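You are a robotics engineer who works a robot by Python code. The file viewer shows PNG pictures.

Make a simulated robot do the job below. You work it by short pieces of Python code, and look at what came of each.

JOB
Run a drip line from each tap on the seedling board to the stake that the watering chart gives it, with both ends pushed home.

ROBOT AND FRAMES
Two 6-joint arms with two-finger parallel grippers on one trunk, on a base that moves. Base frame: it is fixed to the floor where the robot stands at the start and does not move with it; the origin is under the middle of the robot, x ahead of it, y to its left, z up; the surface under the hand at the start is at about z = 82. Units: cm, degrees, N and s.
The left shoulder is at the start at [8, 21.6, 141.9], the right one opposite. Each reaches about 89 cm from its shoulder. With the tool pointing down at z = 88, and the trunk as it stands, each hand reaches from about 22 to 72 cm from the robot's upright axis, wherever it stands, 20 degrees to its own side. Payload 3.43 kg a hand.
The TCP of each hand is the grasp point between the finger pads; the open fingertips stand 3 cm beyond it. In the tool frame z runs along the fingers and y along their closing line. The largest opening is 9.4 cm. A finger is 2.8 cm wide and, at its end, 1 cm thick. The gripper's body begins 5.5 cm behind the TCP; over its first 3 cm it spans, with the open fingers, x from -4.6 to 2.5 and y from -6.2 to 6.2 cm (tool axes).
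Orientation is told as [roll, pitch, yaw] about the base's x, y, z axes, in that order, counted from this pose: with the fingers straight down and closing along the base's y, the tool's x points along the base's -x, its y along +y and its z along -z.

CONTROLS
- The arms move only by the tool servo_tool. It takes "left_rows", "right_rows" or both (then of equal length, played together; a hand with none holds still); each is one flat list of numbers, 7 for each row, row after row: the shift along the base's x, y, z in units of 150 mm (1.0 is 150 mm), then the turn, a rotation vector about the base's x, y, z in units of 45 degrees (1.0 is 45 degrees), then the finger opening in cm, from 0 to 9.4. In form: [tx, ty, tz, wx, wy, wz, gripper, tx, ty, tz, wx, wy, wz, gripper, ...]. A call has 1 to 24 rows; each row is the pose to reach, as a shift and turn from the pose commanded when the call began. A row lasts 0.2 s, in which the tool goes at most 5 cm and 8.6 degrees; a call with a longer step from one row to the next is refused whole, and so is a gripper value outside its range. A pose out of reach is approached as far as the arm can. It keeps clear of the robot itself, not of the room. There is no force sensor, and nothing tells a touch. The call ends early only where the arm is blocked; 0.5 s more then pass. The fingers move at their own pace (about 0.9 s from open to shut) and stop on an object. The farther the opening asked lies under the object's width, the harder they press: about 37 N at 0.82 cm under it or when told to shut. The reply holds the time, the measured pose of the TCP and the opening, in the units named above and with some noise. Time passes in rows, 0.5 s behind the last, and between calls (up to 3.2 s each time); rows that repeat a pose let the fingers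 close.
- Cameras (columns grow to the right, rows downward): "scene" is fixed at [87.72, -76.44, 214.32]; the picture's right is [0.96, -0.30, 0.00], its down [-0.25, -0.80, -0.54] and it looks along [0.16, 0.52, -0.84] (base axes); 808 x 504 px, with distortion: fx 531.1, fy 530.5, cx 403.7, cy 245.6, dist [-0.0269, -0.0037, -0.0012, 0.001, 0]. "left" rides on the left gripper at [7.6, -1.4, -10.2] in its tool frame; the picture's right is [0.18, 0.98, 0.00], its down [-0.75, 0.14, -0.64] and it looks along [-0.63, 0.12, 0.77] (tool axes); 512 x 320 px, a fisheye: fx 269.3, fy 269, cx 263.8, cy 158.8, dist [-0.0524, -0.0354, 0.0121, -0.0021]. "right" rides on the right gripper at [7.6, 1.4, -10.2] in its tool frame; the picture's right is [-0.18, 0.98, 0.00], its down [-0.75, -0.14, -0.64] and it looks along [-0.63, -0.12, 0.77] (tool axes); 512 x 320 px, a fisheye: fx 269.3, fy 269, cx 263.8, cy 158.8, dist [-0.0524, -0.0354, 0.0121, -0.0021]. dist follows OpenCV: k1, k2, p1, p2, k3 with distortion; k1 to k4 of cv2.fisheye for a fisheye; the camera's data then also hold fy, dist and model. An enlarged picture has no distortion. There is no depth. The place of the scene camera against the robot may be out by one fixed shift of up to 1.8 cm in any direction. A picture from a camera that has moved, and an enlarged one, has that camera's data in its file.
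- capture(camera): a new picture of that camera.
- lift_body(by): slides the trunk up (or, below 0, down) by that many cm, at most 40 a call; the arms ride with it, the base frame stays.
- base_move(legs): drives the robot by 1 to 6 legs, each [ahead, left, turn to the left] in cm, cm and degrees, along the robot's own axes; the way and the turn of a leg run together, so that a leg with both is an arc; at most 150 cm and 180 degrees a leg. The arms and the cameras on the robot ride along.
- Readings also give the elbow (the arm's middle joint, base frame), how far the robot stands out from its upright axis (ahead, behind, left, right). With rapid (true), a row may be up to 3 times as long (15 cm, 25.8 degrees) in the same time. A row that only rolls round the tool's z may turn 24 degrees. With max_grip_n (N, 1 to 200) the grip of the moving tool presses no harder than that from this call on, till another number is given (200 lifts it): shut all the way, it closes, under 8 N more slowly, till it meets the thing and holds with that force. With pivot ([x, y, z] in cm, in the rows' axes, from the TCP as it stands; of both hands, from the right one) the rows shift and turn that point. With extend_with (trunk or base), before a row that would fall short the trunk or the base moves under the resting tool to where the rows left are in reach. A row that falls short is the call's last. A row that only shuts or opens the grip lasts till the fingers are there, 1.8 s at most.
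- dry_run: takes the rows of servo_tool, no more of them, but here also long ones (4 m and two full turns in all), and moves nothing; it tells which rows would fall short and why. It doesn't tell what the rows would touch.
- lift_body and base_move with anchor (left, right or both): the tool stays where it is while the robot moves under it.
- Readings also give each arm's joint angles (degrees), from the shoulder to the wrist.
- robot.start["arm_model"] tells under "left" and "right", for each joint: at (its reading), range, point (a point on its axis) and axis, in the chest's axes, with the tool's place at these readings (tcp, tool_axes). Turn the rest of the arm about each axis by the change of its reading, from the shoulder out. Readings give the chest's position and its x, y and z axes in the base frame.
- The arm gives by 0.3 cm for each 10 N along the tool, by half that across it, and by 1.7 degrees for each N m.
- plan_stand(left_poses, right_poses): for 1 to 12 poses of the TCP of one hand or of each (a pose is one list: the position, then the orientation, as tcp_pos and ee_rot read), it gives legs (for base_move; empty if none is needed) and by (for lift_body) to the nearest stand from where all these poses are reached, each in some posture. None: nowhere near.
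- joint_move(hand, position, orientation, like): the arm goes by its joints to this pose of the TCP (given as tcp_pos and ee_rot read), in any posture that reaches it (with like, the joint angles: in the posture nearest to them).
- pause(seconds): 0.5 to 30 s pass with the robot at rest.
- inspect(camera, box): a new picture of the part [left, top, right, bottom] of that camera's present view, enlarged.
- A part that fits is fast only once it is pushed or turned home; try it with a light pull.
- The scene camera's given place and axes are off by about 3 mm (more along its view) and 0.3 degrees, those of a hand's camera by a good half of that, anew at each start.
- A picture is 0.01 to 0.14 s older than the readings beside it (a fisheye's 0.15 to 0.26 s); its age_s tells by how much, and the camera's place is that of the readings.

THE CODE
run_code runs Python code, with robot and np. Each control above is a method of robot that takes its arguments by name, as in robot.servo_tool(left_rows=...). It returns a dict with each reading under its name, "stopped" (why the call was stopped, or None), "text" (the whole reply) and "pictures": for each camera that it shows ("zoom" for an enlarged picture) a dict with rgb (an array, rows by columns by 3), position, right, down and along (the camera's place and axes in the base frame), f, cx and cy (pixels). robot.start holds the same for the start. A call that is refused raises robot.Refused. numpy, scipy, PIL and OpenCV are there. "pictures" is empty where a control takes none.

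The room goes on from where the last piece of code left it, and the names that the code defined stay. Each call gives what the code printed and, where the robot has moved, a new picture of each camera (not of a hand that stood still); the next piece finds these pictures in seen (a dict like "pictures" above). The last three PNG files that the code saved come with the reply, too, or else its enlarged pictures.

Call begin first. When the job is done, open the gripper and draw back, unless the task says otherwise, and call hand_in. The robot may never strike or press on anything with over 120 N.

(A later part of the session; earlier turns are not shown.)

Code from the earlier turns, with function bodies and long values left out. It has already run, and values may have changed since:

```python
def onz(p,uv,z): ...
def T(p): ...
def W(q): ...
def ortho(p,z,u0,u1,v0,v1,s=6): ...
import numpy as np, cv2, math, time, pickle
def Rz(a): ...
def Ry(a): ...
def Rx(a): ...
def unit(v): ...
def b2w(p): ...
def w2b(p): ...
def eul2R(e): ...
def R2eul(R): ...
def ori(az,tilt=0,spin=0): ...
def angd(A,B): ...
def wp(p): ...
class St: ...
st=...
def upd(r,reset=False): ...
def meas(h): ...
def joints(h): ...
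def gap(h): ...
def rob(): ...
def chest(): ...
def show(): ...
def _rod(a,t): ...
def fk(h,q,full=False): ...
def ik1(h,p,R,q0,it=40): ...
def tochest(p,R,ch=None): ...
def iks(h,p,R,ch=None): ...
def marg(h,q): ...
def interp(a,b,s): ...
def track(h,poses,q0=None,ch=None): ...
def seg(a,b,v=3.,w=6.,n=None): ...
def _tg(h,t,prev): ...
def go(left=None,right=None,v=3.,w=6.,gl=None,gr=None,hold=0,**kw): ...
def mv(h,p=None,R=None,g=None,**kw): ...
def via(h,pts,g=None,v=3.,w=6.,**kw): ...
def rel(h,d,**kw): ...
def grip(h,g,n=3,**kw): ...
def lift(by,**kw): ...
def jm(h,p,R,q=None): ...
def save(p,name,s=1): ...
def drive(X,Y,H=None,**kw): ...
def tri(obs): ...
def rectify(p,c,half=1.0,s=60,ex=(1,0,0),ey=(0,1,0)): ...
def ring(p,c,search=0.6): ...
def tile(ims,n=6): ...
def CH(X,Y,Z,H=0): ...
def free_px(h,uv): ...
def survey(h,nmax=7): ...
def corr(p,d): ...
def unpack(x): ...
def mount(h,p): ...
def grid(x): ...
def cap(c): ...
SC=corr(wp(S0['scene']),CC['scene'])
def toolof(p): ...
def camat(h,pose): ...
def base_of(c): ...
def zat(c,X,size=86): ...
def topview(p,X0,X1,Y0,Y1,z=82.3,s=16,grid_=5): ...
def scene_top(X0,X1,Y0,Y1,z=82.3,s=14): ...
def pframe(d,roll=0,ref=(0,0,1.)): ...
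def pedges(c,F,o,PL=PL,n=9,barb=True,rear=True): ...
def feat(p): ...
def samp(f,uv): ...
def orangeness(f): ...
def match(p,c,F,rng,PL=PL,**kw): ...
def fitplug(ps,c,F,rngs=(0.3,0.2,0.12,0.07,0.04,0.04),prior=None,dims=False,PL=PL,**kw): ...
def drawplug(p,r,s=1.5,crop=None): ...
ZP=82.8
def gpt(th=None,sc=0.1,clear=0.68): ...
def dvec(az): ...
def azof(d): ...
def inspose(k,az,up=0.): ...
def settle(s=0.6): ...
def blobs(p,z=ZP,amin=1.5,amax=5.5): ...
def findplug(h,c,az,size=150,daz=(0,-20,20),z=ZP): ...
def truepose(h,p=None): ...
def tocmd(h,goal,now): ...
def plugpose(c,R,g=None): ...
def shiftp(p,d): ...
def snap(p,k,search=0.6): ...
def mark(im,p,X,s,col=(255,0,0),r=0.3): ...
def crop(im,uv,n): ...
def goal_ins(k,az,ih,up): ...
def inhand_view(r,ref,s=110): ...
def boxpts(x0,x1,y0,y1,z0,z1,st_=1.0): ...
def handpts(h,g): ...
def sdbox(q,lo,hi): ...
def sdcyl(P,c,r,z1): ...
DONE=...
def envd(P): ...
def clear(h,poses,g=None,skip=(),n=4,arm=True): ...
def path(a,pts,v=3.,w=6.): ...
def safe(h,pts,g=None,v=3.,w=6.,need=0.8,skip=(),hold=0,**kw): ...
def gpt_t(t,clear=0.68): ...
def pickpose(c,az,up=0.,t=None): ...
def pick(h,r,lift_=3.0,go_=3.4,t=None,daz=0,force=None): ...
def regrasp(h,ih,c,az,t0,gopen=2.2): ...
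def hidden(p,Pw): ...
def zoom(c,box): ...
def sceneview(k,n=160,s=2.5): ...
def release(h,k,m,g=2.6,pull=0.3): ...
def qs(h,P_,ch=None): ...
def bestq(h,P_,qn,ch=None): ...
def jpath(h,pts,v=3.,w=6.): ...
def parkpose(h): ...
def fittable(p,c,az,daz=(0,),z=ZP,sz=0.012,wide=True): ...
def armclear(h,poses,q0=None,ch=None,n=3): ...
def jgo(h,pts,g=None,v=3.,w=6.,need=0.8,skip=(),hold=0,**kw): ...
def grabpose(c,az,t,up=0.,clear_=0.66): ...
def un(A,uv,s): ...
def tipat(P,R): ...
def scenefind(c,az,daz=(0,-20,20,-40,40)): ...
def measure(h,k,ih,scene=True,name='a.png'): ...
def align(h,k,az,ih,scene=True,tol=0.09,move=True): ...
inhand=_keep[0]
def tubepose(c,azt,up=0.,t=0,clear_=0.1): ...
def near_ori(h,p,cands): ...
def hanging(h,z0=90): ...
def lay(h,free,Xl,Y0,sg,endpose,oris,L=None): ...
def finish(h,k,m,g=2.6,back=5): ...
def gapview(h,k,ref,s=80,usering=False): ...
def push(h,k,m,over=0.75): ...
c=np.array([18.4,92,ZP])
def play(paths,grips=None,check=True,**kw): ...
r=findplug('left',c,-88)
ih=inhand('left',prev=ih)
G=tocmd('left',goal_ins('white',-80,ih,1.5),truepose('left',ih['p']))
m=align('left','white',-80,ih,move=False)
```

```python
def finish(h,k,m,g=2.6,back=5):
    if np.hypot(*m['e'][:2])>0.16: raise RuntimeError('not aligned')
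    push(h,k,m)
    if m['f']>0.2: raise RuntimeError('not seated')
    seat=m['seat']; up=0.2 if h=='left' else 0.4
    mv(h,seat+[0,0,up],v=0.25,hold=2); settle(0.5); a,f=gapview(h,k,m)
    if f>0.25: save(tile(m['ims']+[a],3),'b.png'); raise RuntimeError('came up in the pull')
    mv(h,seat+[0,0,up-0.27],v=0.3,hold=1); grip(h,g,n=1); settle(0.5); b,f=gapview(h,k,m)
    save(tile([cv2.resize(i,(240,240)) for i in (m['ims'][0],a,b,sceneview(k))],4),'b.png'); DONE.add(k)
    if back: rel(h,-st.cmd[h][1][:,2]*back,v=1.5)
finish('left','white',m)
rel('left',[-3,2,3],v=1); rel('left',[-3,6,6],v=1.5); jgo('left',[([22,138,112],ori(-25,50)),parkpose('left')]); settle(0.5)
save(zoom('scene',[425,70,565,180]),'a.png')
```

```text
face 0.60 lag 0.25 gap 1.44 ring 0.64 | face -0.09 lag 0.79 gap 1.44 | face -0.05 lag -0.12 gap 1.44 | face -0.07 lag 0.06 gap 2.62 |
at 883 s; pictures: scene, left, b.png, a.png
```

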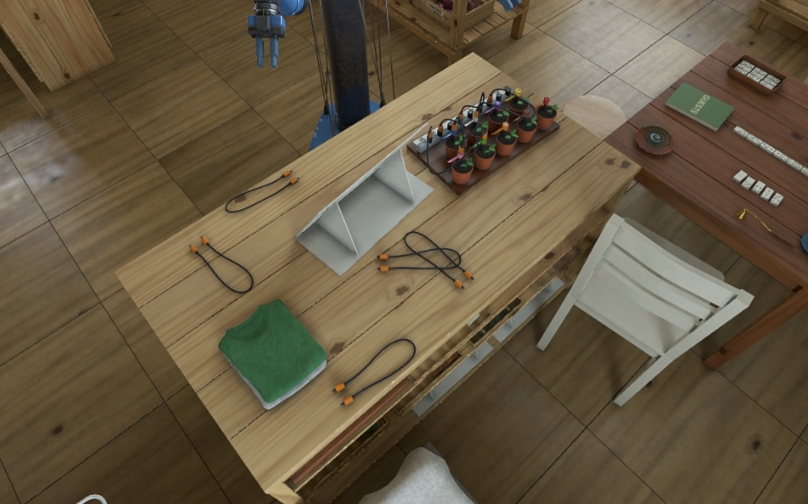

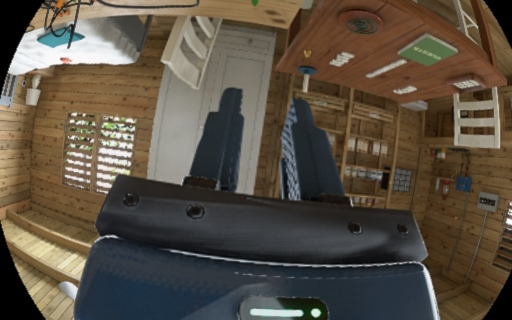

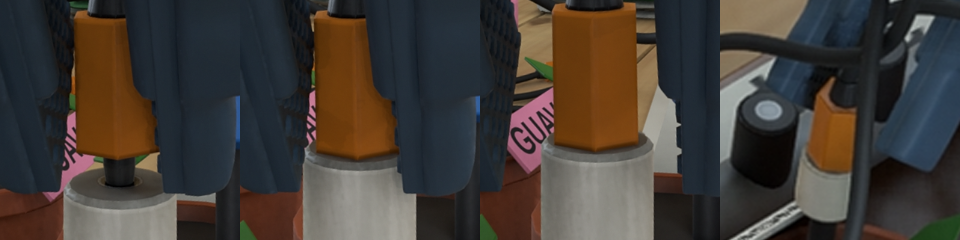

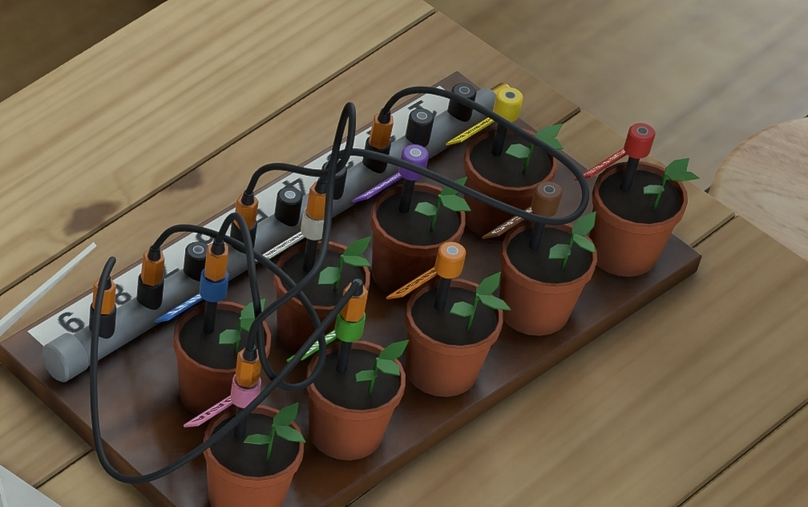

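```python
def goto(X,Y,H,Xs=-44):
    x,y,a=rob()
    drive(min(x,Xs),y)
    if abs(H-a)>3 and abs(a)<30 and abs(H)<30: drive(min(x,Xs),y,0 if abs(Y-y)>30 and H==0 else None)
    drive(min(x,Xs),Y); drive(rob()[0],rob()[1],H); drive(X,Y); settle(2); upd(st.r,True)
def getplug(h,c,az,pre,daz=0,go_=3.3,lift_=3,scene=True):
    if scene: s=scenefind(c,az); c,az=s['c'],s['az']
    jgo(h,list(pre)+[pickpose(c,az+daz,3.5)],g=go_,hold=2); settle()
    r=findplug(h,np.array(c,float),az,daz=(0,) if scene else (0,-20,20)); r['c'][2]=ZP
    if r['q']<0.35: save(drawplug(r['p'],r,1),'a.png'); raise RuntimeError('poor fit')
    return pick(h,r,daz=daz,go_=go_,lift_=lift_)
s=scenefind([7.5,58.5],90)
goto(-40,58,0)
print(qs('right',pickpose(s['c'],s['az'])))
ih=getplug('right',s['c'],s['az'],[([8,46,102],ori(20,35,40)),([7,54,94],ori(75,38,160))],scene=False)
lift(149-chest()[0][2]); settle(0.5); upd(st.r,True)
jgo('right',[([12,56,104],ori(55,52,160)),([16,52,120],ori(30,65,135)),([18,50,138],ori(15,75,120))],v=2); settle(1)
save(zoom('scene',[130,0,390,240]),'a.png'); print(joints('right'))
```

```text
scene plug [ 7.71 58.41 82.8 ] 89.0 dz -0.01 q 0.76
[[-9, 10, 66, 47, -74, 87]]
plug [ 7.67 58.36 82.81] az 88.6 dz 0.02 q 0.55
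up 0.9 plug [ 7.67 58.32 82.81] 88.5 q 0.5 in tool [-1.38 -0.01  3.61] z cam/reading 86.33 86.37
up 0.0 plug [ 7.57 58.39 82.8 ] 88.8 q 0.53 in tool [-0.51 -0.03  2.8 ] z cam/reading 85.14 85.22
in hand [-0.45  0.02  2.82] theta 44.6 side -0.3 q 0.58 gap 1.45
[-15.5  19.2   0.  135.9   0.1 -80.1 120.2]
at 916 s; pictures: scene, right, left, a.png
```

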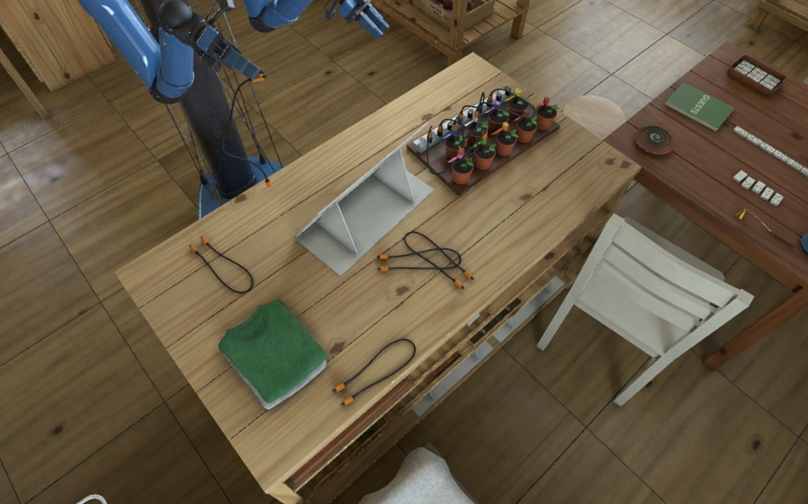

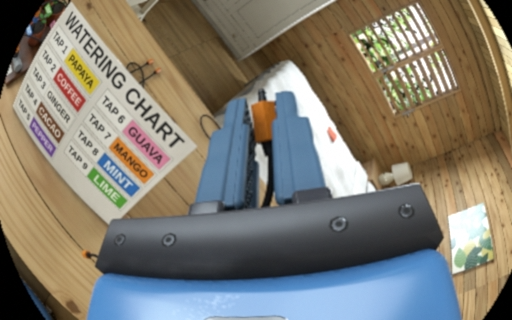

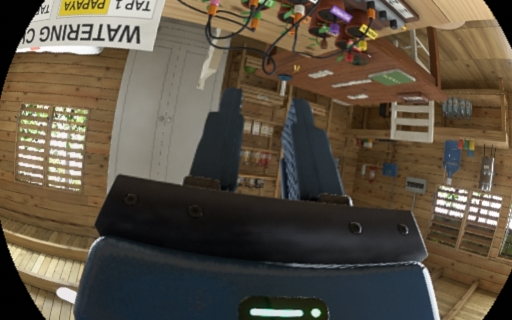

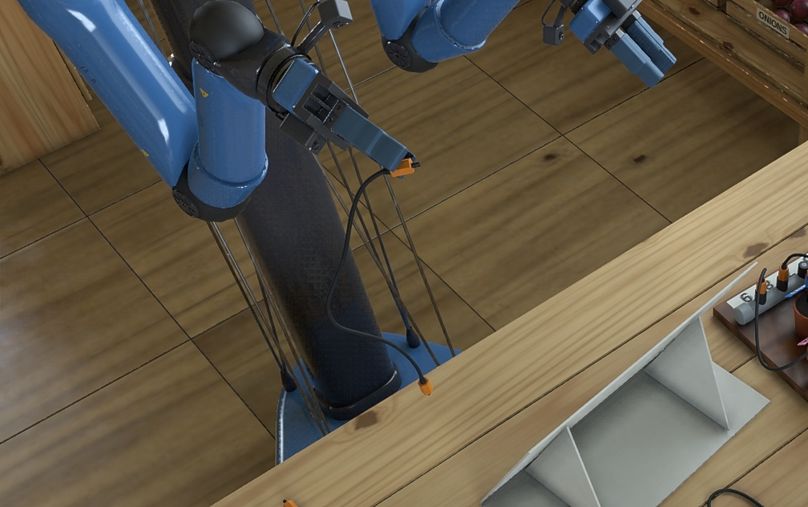

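```python
p=cap('right'); X,res_=tri([(p,(87,254)),(SC,(267,183))]); tp,tR=meas('right'); off=X-tp; print(X,res_,off)
goto(-36.5,114,-20,Xs=-46)
tp2,tR2=meas('right'); off=Rz(azof(tR2[:,2])-azof(tR[:,2]))@off; print(tp2,off)
Rh=ori(-22,72,120); off=Rz(-22-azof(tR2[:,2]))@off
jgo('right',[([11,68,138]-off*[1,1,0],Rh)],v=2); settle(2)
free=st.cmd['right'][0]+off
pts=lay('right',free,11,68,1,plugpose([15,112,94],ori(0,45)),[ori(-12,70,118),ori(0,64,105),ori(8,56,75),ori(6,48,30)])
pts[-2]=(pts[-2][0]+[0,0,2],pts[-2][1])
for P_ in pts: print(P_[0],qs('right',P_))
jgo('right',pts,v=1.8); settle(0.5)
save(zoom('scene',[290,50,530,210]),'a.png')
```

```text
[13.8  47.84 96.13] [0.27, 0.27] [ -4.32  -2.16 -41.69]
[ 15.44  86.8  137.83] [ -4.8   -0.55 -41.69]
[ 15.74  67.1  127.89] [[6, 15, 120, 5, -63, 117]]
[ 15.74  67.1  125.89] [[6, 13, 118, 5, -59, 116]]
[ 14.98  77.96 122.7 ] [[-5, 5, 124, 4, -58, 114]]
[ 14.06  90.89 117.76] [[-20, 0, 123, 1, -59, 104]]
[ 13.14 103.88 108.67] [[-38, -1, 111, -10, -55, 86]]
[ 12.68 110.47  97.95] [[-48, 4, 90, -21, -50, 58]]
[ 12.57 112.    95.71] [[-51, 8, 83, -27, -54, 40]]
at 950 s; pictures: scene, right, left, a.png
```

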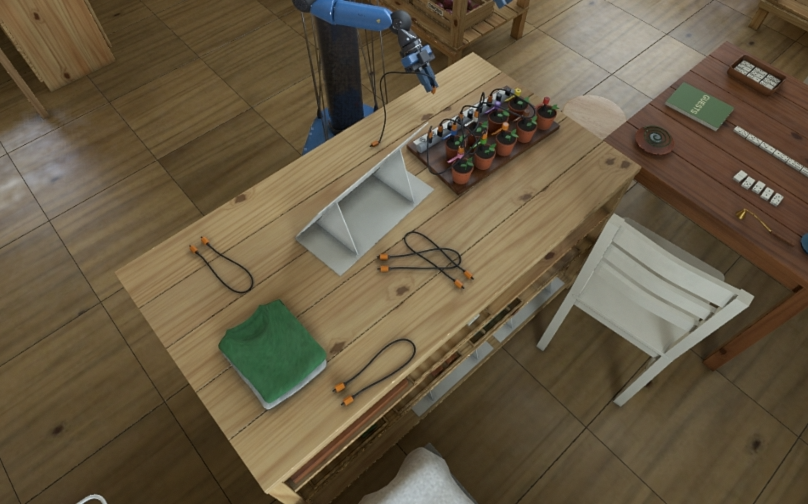

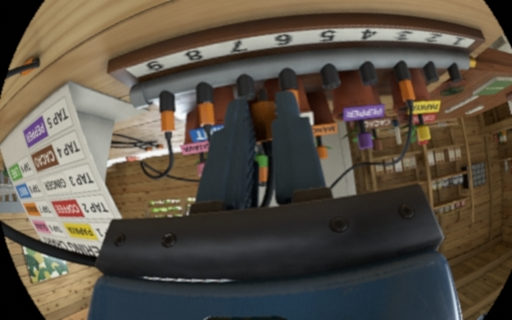

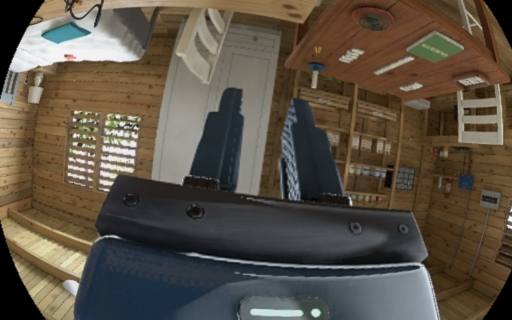

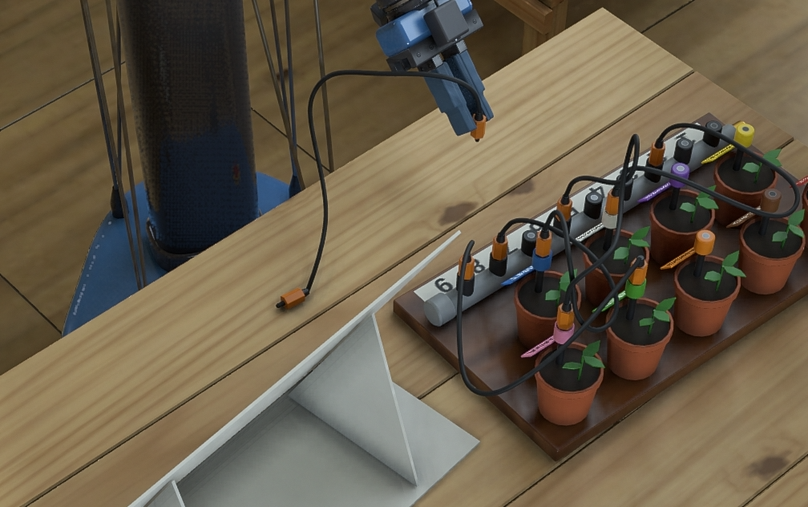

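```python
print(clear('right',inspose('t7',0),2.6,skip=[('finger','t7')]),qs('right',inspose('t7',0)))
ih=inhand('right',prev=ih)
jgo('right',[plugpose([21,109.7,93],ori(0,45)),inspose('t7',0,2.2)],v=1.5,need=0.6); settle(0.7)
ih=inhand('right',prev=ih); m=align('right','t7',0,ih); save(zoom('scene',[330,60,530,190]),'b.png')
```

```text
[('finger', 't8+', 1.26, 0), ('finger', 't6+', 1.39, 0), ('finger', 't8', 1.4, 0), ('finger', 't6', 1.5, 0)] [[-42, 28, 45, -29, -33, 40]]
in hand [-0.51  0.04  2.96] theta 45.2 side 0.2 q 0.36 gap 1.45
in hand [-0.5   0.01  2.93] theta 45.2 side 0.8 q 0.38 gap 1.45
tip [0.16 0.11 0.46] lean [0.6 0.3] q 0.37 ring 0.92 | scene [-0.12 -0.    0.03] q 0.34 -> e [0.06 0.11 0.48]
tip [-0.17 -0.02  0.4 ] lean [0.2 0.2] q 0.38 ring 0.92 | scene [ 0.1  -0.04 -0.03] q 0.32 -> e [-0.09 -0.05  0.37]
tip [0.05 0.05 0.31] lean [0.4 0.2] q 0.39 ring 0.91 | scene [-0.02 -0.03  0.  ] q 0.32 -> e [0.03 0.02 0.31]
at 962 s; pictures: scene, right, a.png, b.png
```

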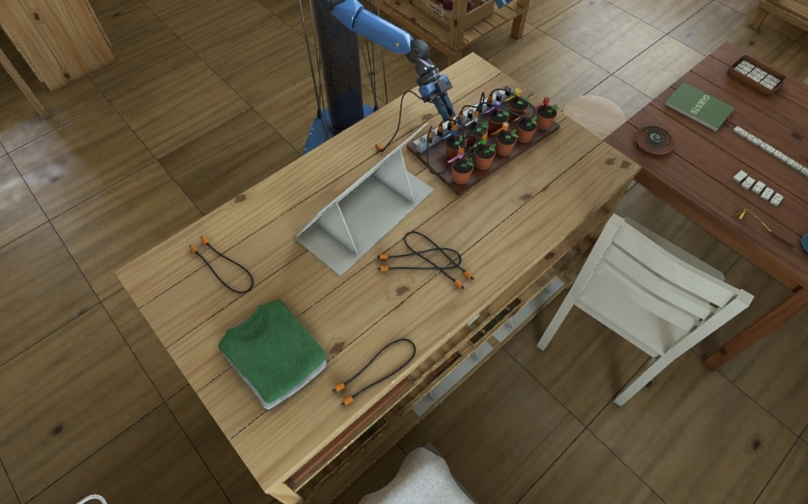

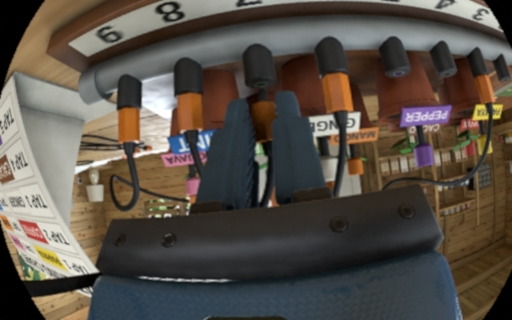

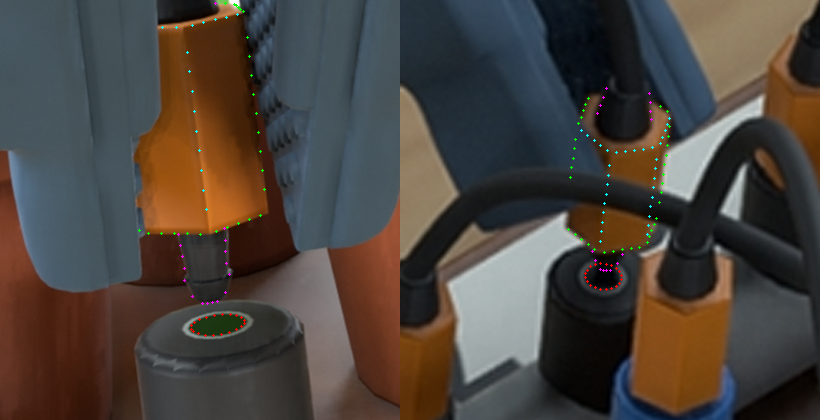

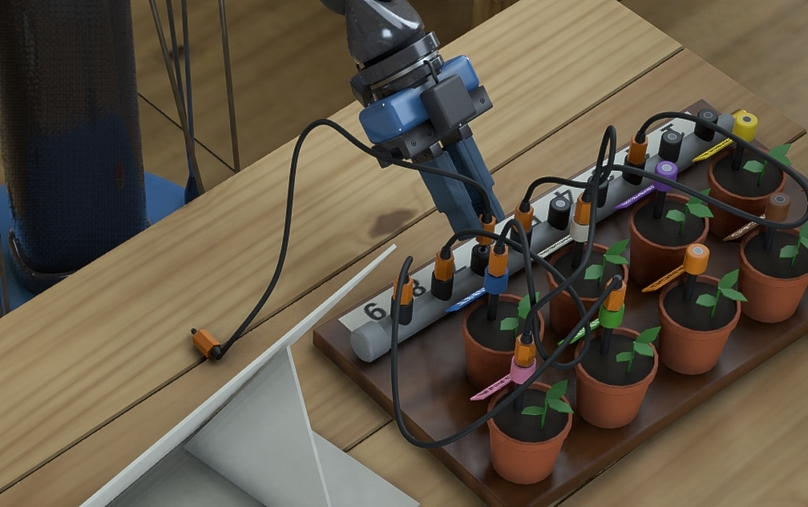

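```python
finish('right','t7',m)
rel('right',[-3,3,3],v=1.5); rel('right',[-3,0,6]); jgo('right',[([6,92,114],ori(-10,48)),parkpose('right')]); settle(0.5)
save(scene_top(0,32,72,122,s=14),'a.png')
```

```text
face 0.58 lag 0.11 gap 1.44 ring 0.63 | face 0.03 lag 0.56 gap 1.44 | face -0.04 lag -0.51 gap 1.44 | face 0.14 lag -0.09 gap 2.64 | Traceback (most recent call last):
  File "code113", line 3, in <module>
    rel('right',[-3,3,3],v=1.5); rel('right',[-3,0,6]); jgo('right',[([6,92,114],ori(-10,48)),parkpose('right')]); settle(0.5)
                                                        ~~~^^^^^^^^^^^^^^^^^^^^^^^^^^^^^^^^^^^^^^^^^^^^^^^^^^^^^^
  File "code105", line 9, in play
    if not t[0]: raise RuntimeError('IK fails for %s at row %d of %d q=%s'%(h,t[1],n,t[2]))
                 ^^^^^^^^^^^^^^^^^^^^^^^^^^^^^^^^^^^^^^^^^^^^^^^^^^^^^^^^^^^^^^^^^^^^^^^^^^
RuntimeError: IK fails for right at row 15 of 20 q=[  5.23  -9.95 142.5   -3.74 -83.07   4.4 ]
at 977 s; pictures: scene, right, b.png
```

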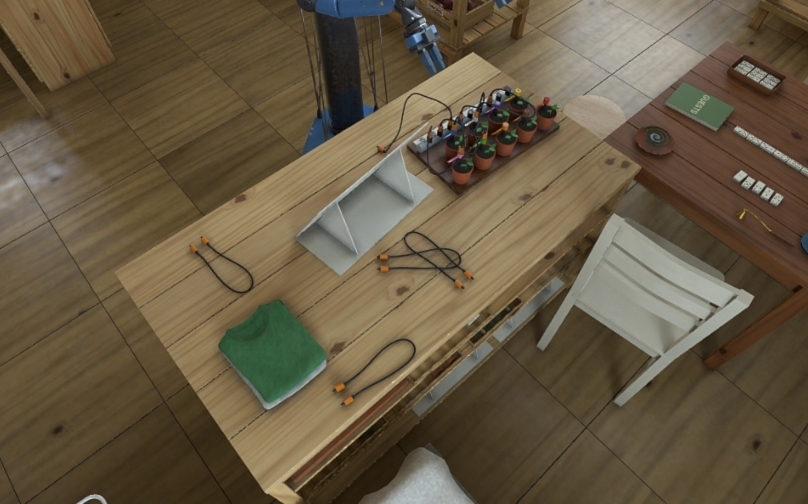

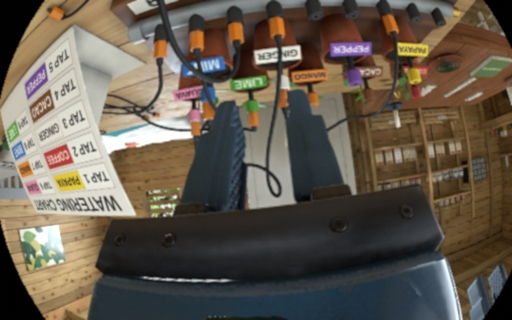

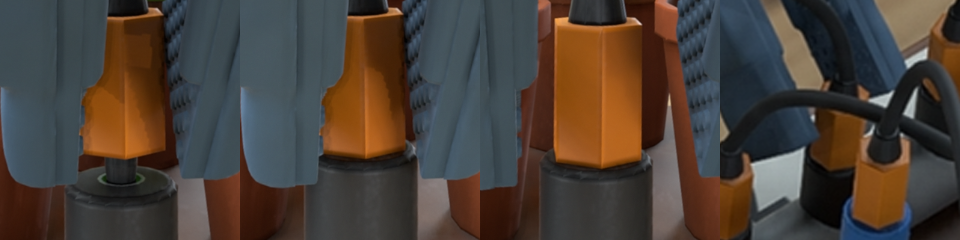

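```python
def parkpose(h):
    c,C=chest(); H=rob()[2]; s=1 if h=='left' else -1
    return c+Rz(H)@np.array([48.5,s*39,-29.]),ori(H+s*22,52)
s=scenefind([16.5,89.5],170); c=s['c']; print(qs('right',pickpose(c,s['az'],0,0)),clear('right',pickpose(c,s['az'],0,0),3))
jgo('right',[([12,92,108],ori(0,30)),pickpose(c+[-2,-1,0],s['az'],12,-5),pickpose(c,s['az'],4,0)],g=2.8,hold=2); settle()
r=findplug('right',c,s['az'],daz=(0,)); r['c'][2]=ZP; save(drawplug(r['p'],r,1),'a.png')
```

```text
scene plug [15.97 88.21 82.8 ] -174.4 dz -0.02 q 0.76
[[-17, 38, 26, 0, -64, -9]] [('finger', 'table', 0.12, 0), ('finger', 'chart', 2.92, 0), ('body', 'chart', 3.85, 0), ('finger', 'board', 4.61, 0)]
plug [15.77 88.3  82.79] az -174.3 dz 0.05 q 0.51
at 982 s; pictures: scene, right, a.png
```

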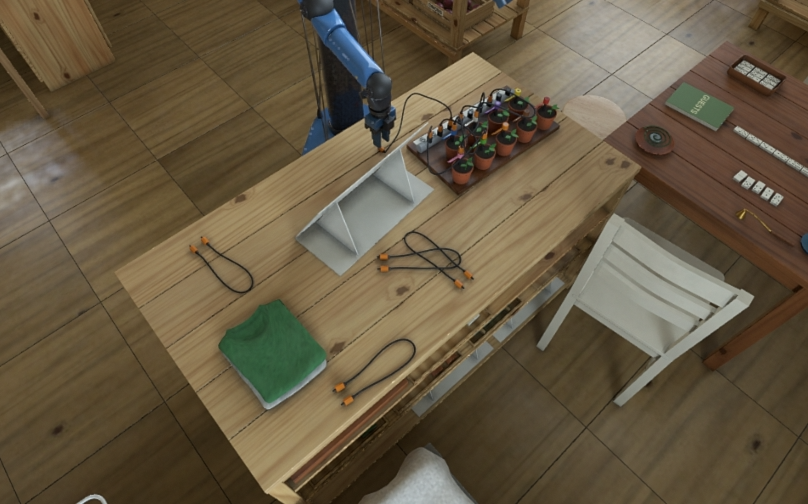

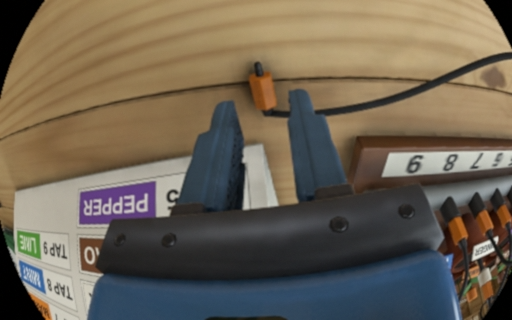

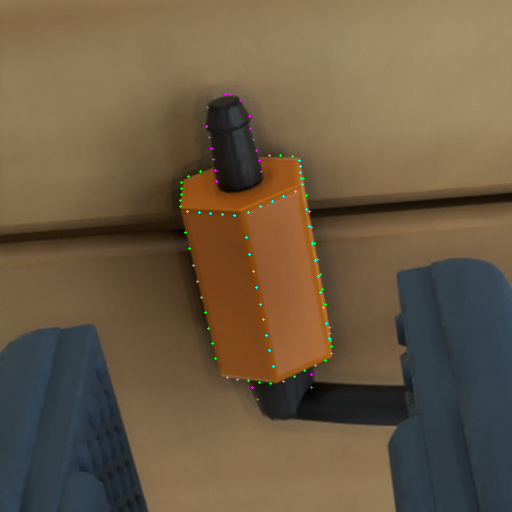

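```python
def turnplug(h,r,c2,az2,fwd=0.5,t=0,go_=2.8):
    c=r['c']+dvec(r['az'])*fwd; now=truepose(h,r['p'])
    mv(h,*tocmd(h,pickpose(c,r['az'],1.0,t),now),v=1.5,g=go_,hold=1); settle(0.5)
    now=truepose(h,cap(h)); mv(h,*tocmd(h,pickpose(c,r['az'],0.1,t),now),v=1,hold=1)
    grip(h,0.0,n=1); settle(0.5); print('gap',gap(h))
    if not 1.1<gap(h)<1.7: raise RuntimeError('bad grip')
    now=truepose(h,cap(h)); c2=np.array([c2[0],c2[1],ZP])+dvec(az2)*fwd
    a=st.cmd[h]; G=tocmd(h,pickpose(c2,az2,0.12,t),now)
    jgo(h,[(a[0]+[0,0,0.8],a[1]),(G[0]+[0,0,0.8],G[1]),G],v=1.5,need=0.0,hold=1)
    grip(h,2.6,n=1); settle(0.5); rel(h,[0,0,5],v=1.5)
turnplug('right',r,[11,85],-88)
jgo('right',[([6,76,104],ori(0,35,0)),parkpose('right')]); settle(0.5)
save(scene_top(0,32,72,122,s=14),'a.png')
```

```text
gap 1.44
at 998 s; pictures: scene, right, a.png
```

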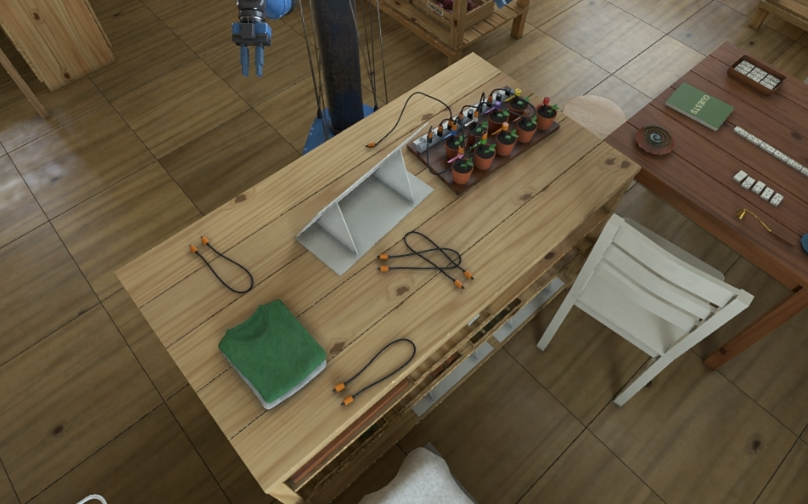

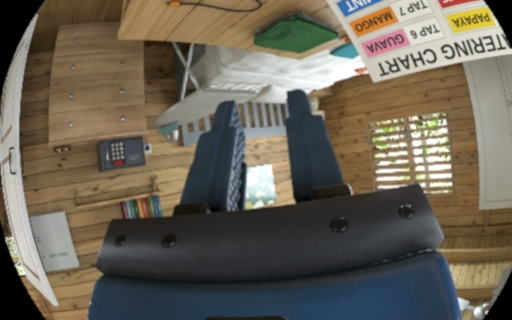

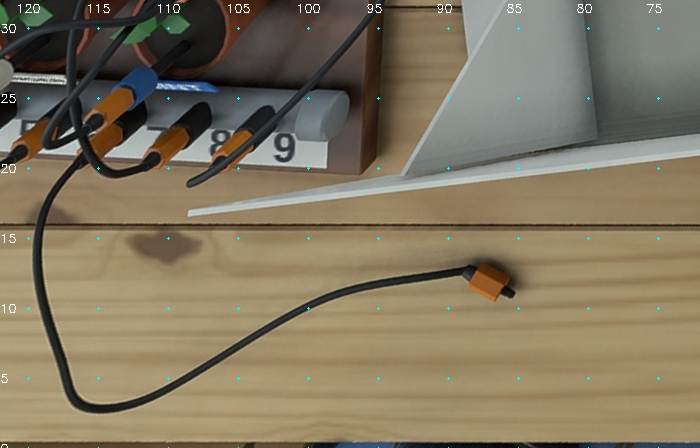

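```python
lift(138-chest()[0][2]); settle(1); upd(st.r,True)
s=scenefind([12.3,86.8],-118); daz=max(0,-106-s['az']); print(qs('left',pickpose(s['c'],s['az']+daz)))
ih=getplug('left',s['c'],s['az'],[([17,122,104],ori(-30,42)),([10,96,101],ori(-78,38,-150))],daz=daz,go_=3.1,scene=False)
Ra=st.cmd['left'][1]
jgo('left',[plugpose([12,87,92],Ra),plugpose([15,94,104],ori(-35,45)),plugpose([23,102,112],ori(-40,45)),plugpose([33,103,113],ori(-42,45)),plugpose([44,106,112],ori(-55,45))],v=2,w=5); settle(1)
ih=inhand('left',prev=ih)
save(zoom('scene',[380,50,580,190]),'a.png')
```

```text
scene plug [12.26 86.85 82.8 ] -119.4 dz -0.03 q 0.75
[[-17, 21, 65, 44, -72, 103]]
plug [12.11 86.93 82.8 ] az -117.7 dz 0.03 q 0.66
up 0.9 plug [12.08 86.92 82.79] -117.7 q 0.51 in tool [-0.96  0.05  3.51] z cam/reading 85.95 85.88
up 0.0 plug [12.19 86.98 82.79] -117.9 q 0.69 in tool [-0.72 -0.01  3.06] z cam/reading 85.47 85.35
in hand [-0.58  0.04  3.26] theta 44.7 side -0.8 q 0.54 gap 1.44
in hand [-0.54  0.03  3.19] theta 44.6 side -1.2 q 0.49 gap 1.44
at 1029 s; pictures: scene, right, left, a.png
```

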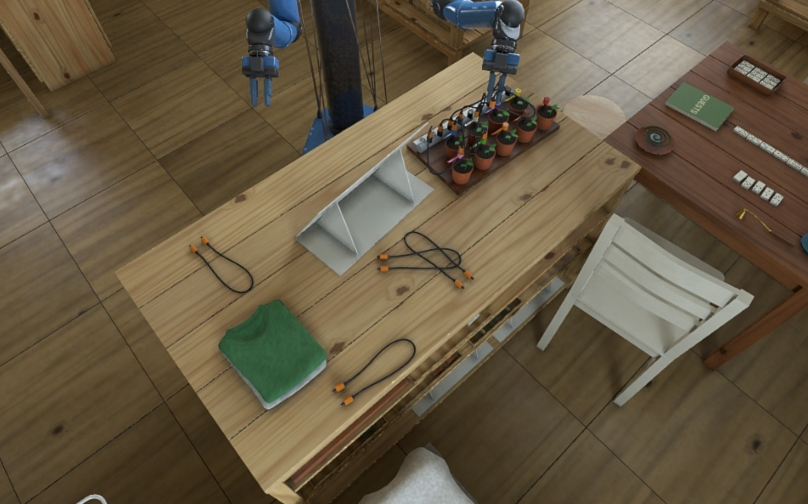

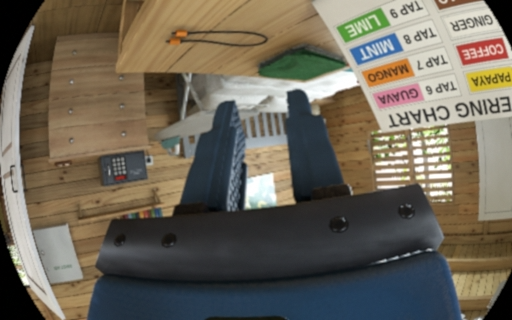

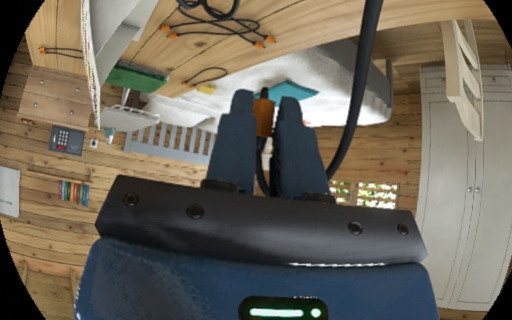

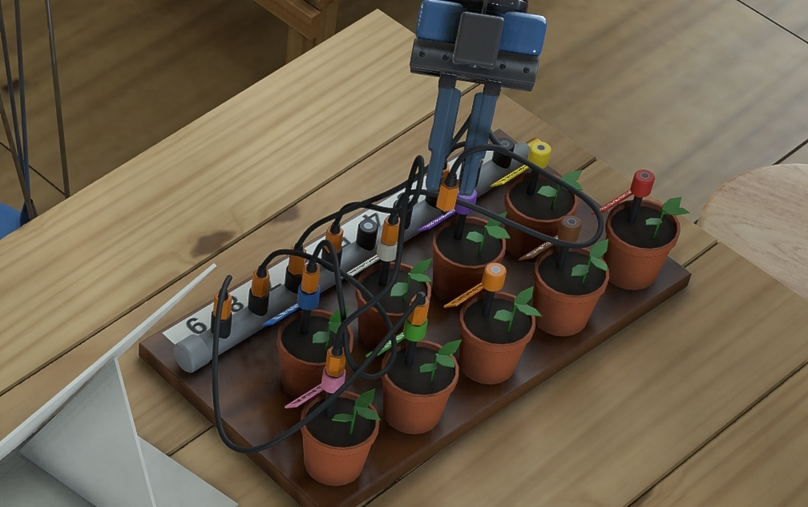

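```python
jgo('left',[plugpose([44,114,106],ori(-58,45)),inspose('orange',-58,3.5)],v=1.2,w=4); settle(0.7)
ih=inhand('left',prev=ih); save(zoom('scene',[425,70,565,180]),'a.png')
```

```text
in hand [-0.54  0.03  3.2 ] theta 44.5 side -0.9 q 0.5 gap 1.44
at 1037 s; pictures: scene, left, a.png
```

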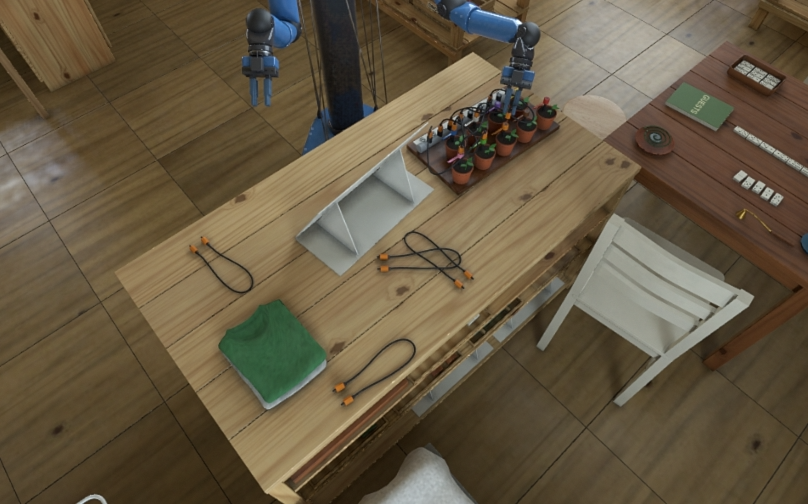

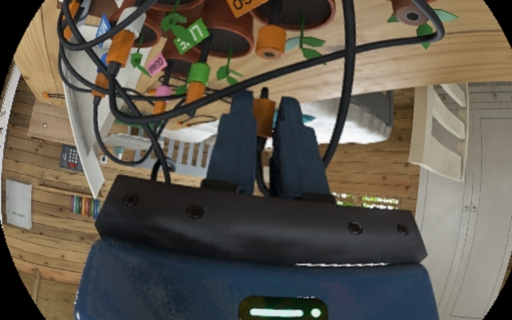

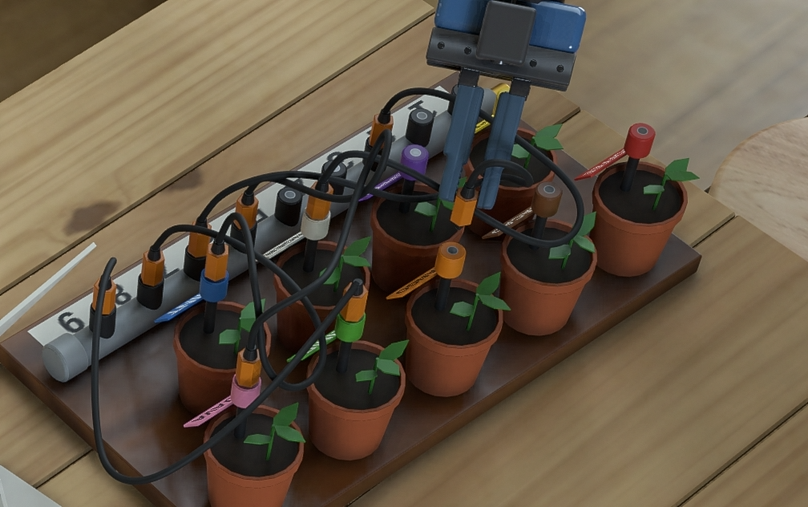

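```python
m=align('left','orange',-58,ih)
```

```text
tip [-0.06 -0.06  0.58] lean [-0.1 -0.2] q 0.47 ring 0.44 | scene [0.02 0.13 0.03] q 0.67 -> e [-0.05  0.04  0.6 ]
at 1039 s; pictures: scene, left, a.png
```

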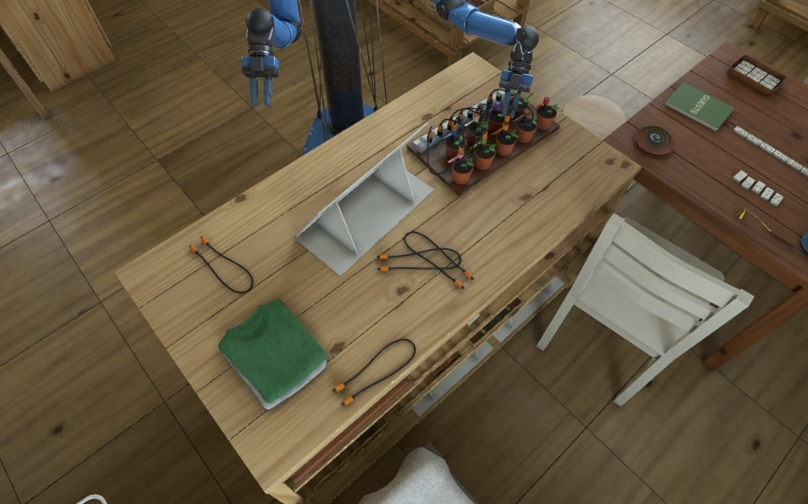

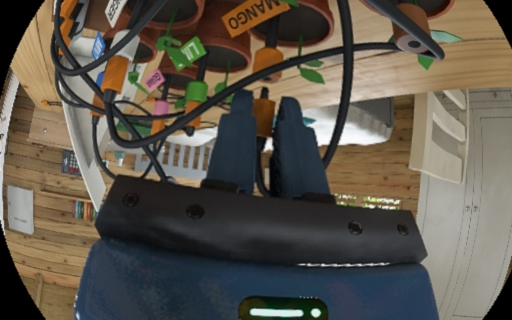

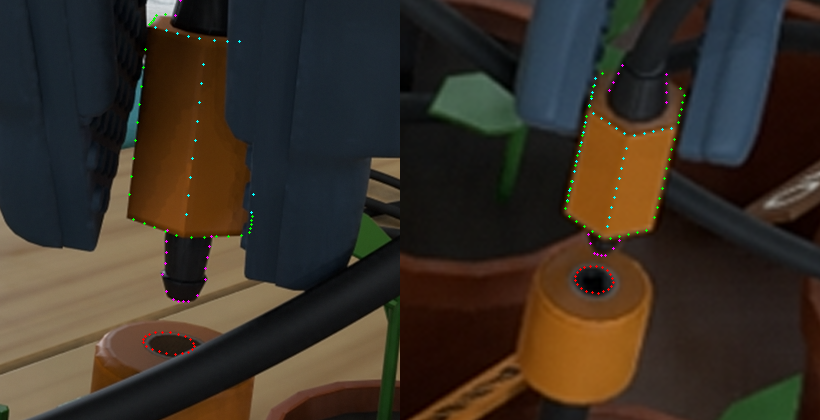

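```python
finish('left','orange',m)
R=st.cmd['left'][1]; rel('left',-R[:,1]*3.5+[0,0,3]-R[:,2]*1,v=1); rel('left',[-3,4,7],v=1.5); settle(0.5)
save(zoom('scene',[425,60,575,180]),'a.png')
```

```text
face 0.50 lag 0.35 gap 1.44 ring 0.65 | face 0.00 lag 0.60 gap 1.44 | face 0.02 lag -0.29 gap 1.44 | face -0.14 lag -0.17 gap 2.65 |
at 1053 s; pictures: scene, left, b.png, a.png
```

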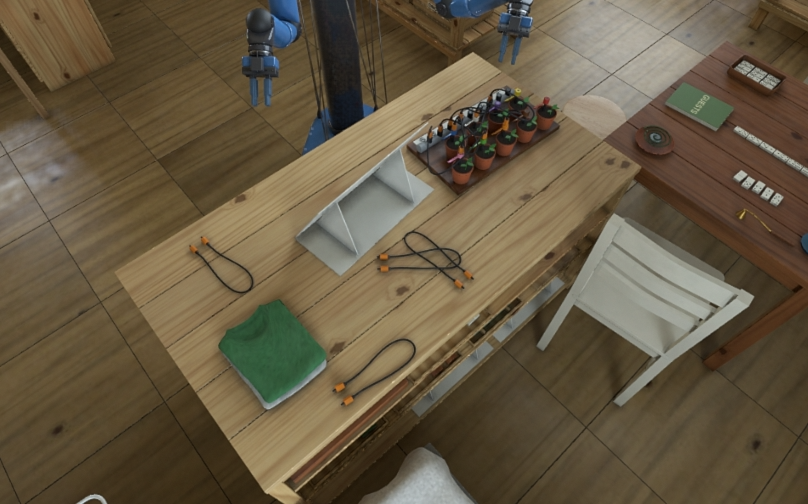

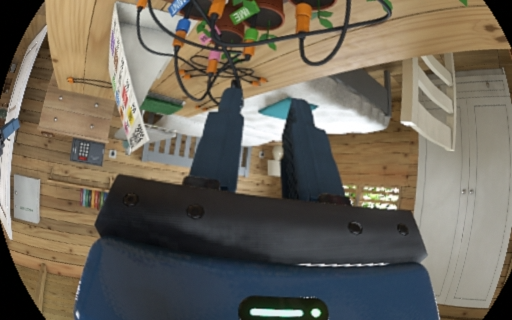

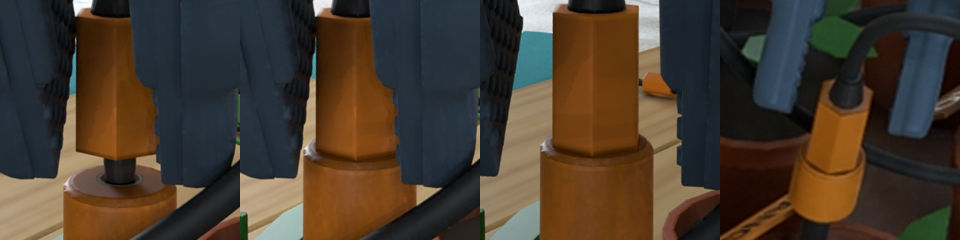

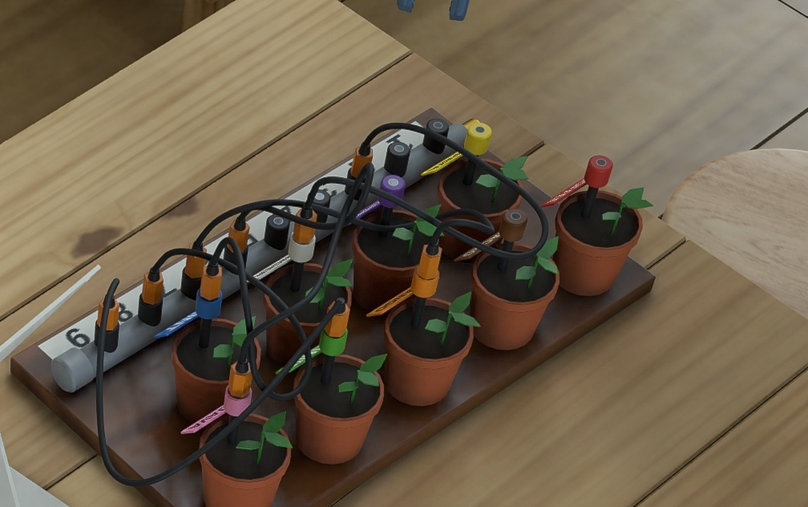

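```python
jgo('left',[([26,136,113],ori(-25,50)),parkpose('left')])
lift(149-chest()[0][2])
goto(-44,10,0)
print([onz(SC,[92,497],z) for z in (80,90)])
jgo('right',[([8,-22,116],ori(-20,40))],g=9); settle(1)
B1=zoom('right',[130,0,400,200]); save(np.rot90(B1['rgb'],2).copy(),'a.png',1.6)
B0=zoom('scene',[0,380,300,504]); save(B0,'b.png')
```

```text
[array([ 51.5 , -31.45,  80.  ]), array([ 55.94, -28.23,  90.  ])]
at 1074 s; pictures: scene, right, left, a.png, b.png
```

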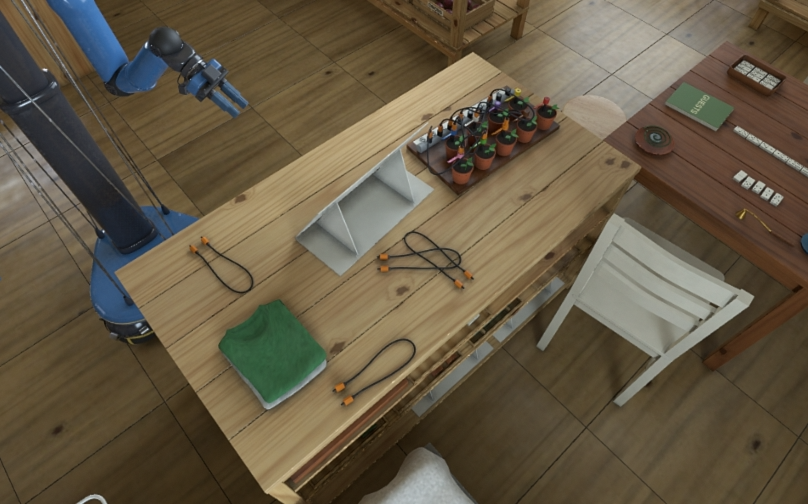

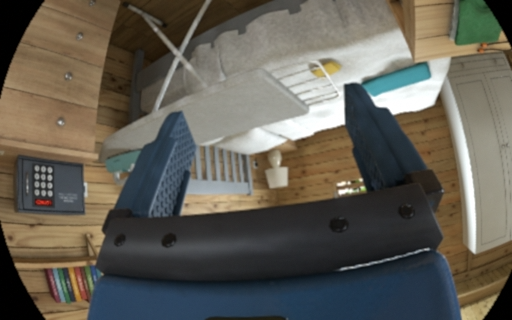

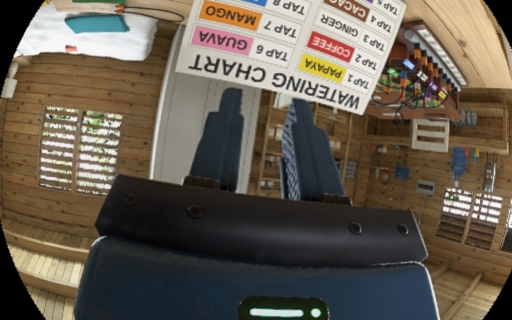

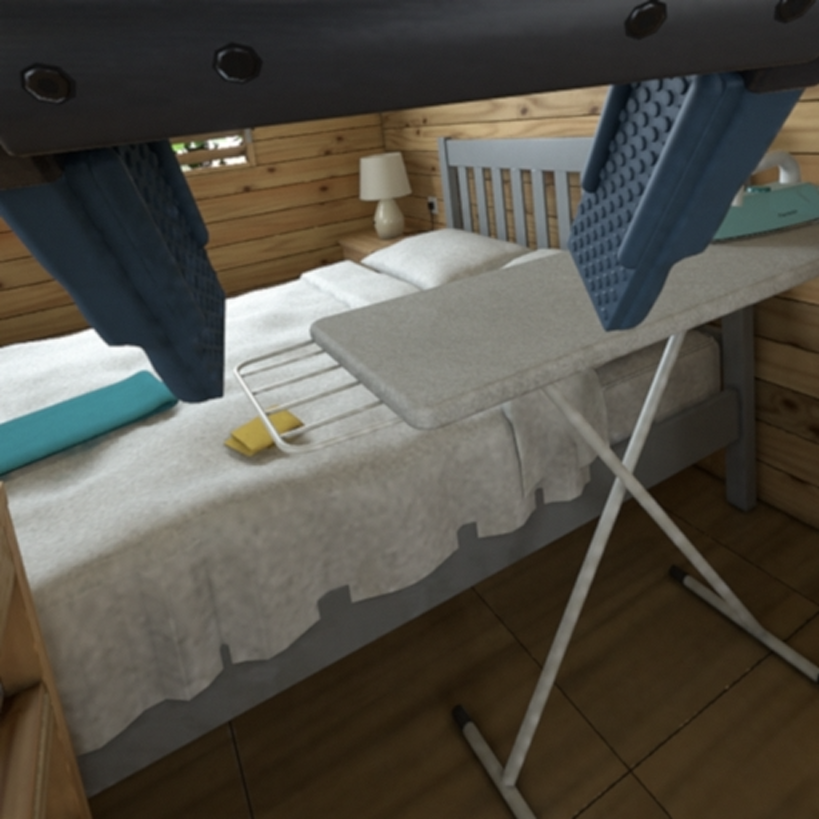

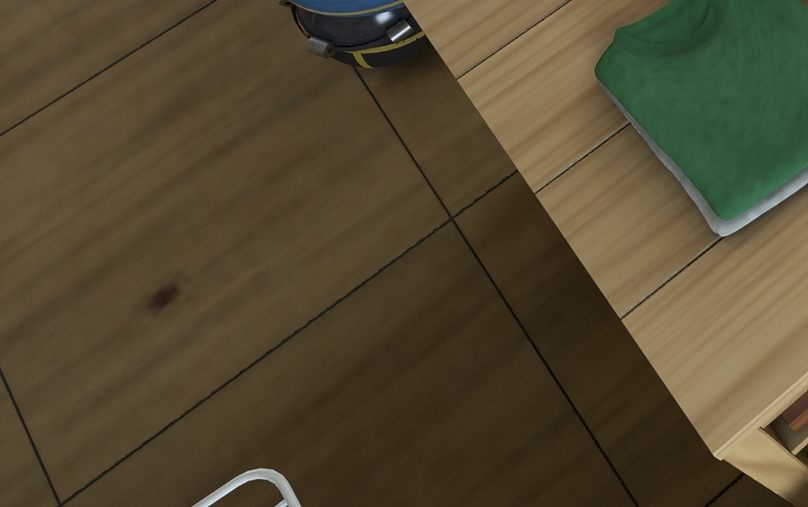

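```python
X,res_=tri([(B1,un(B1,(286,449),1.6)),(B0,(265,474))]); print('rest corner',X,res_)
zb=X[2]
for nm,uv,z in (('rest far',(238,368),zb),('board near',(422,412),zb+2.5),('board far',(314,326),zb+2.5),('board side',(815,262),zb+2.5),('foot end',(460,712),1.5),('foot mid',(508,785),1.5),('foot2',(678,572),1.5),('foot2b',(815,672),1.5),('bed',(90,795),15)):
    print(nm,onz(B1,un(B1,uv,1.6),z))
```

```text
rest corner [ 54.72 -28.51  85.81] [0.3, 0.3]
rest far [ 79.75 -28.7   85.81]
board near [ 47.64 -40.77  88.31]
board far [ 80.87 -40.7   88.31]
board side [  47.33 -109.81   88.31]
foot end [ 85.39 -59.04   1.5 ]
foot mid [ 70.   -59.08   1.5 ]
foot2 [  84.34 -121.14    1.5 ]
foot2b [  53.02 -120.97    1.5 ]
bed [97.7   3.48 15.  ]
at 1074 s; pictures: none, as the robot has not moved
```

```python
_envd0=envd
def envd(P):
    D=_envd0(P); D['iron']=np.minimum(sdbox(P,[46.5,-160,84],[82,-40,90]),sdbox(P,[54,-42,84],[81,-27.5,87.5])); return D
def relpose(h,yaw,r=43,dz=-29,tilt=52):
    c,C=chest(); H=rob()[2]; s=1 if h=='left' else -1
    return c+Rz(H)@(np.array([8,s*21.6,dz])+r*dvec(yaw)),ori(H+yaw,tilt)
jgo('right',[relpose('right',-30,46),relpose('right',-60,45),relpose('right',-88,45)],g=2)
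jgo('left',[relpose('left',40,46),relpose('left',70,46)],g=3.6)
drive(-44,-34); drive(-44,-34,-15); drive(10,-32); settle(1); upd(st.r,True); show()
```

```text
t 1092.5 robot [ 10.74 -31.95 -15.1 ] chest [ 10.93 -31.91 149.01] stopped None
  left [ 50.58  24.59 120.3 ] z [ 0.45  0.65 -0.61] x [-0.35 -0.5  -0.79] gap 3.64 q [ 70.1   2.1   0.  133.2  -0.1 -83.2   0. ] err [0. 0. 0.] 0.0
  right [  3.06 -98.61 120.08] z [-0.18 -0.77 -0.62] x [ 0.14  0.6  -0.79] gap 2.06 q [ 87.9   0.1   0.  135.3  -0.1 -83.6  -0.1] err [0. 0. 0.] 0.0
at 1092 s; pictures: scene, right, left
```

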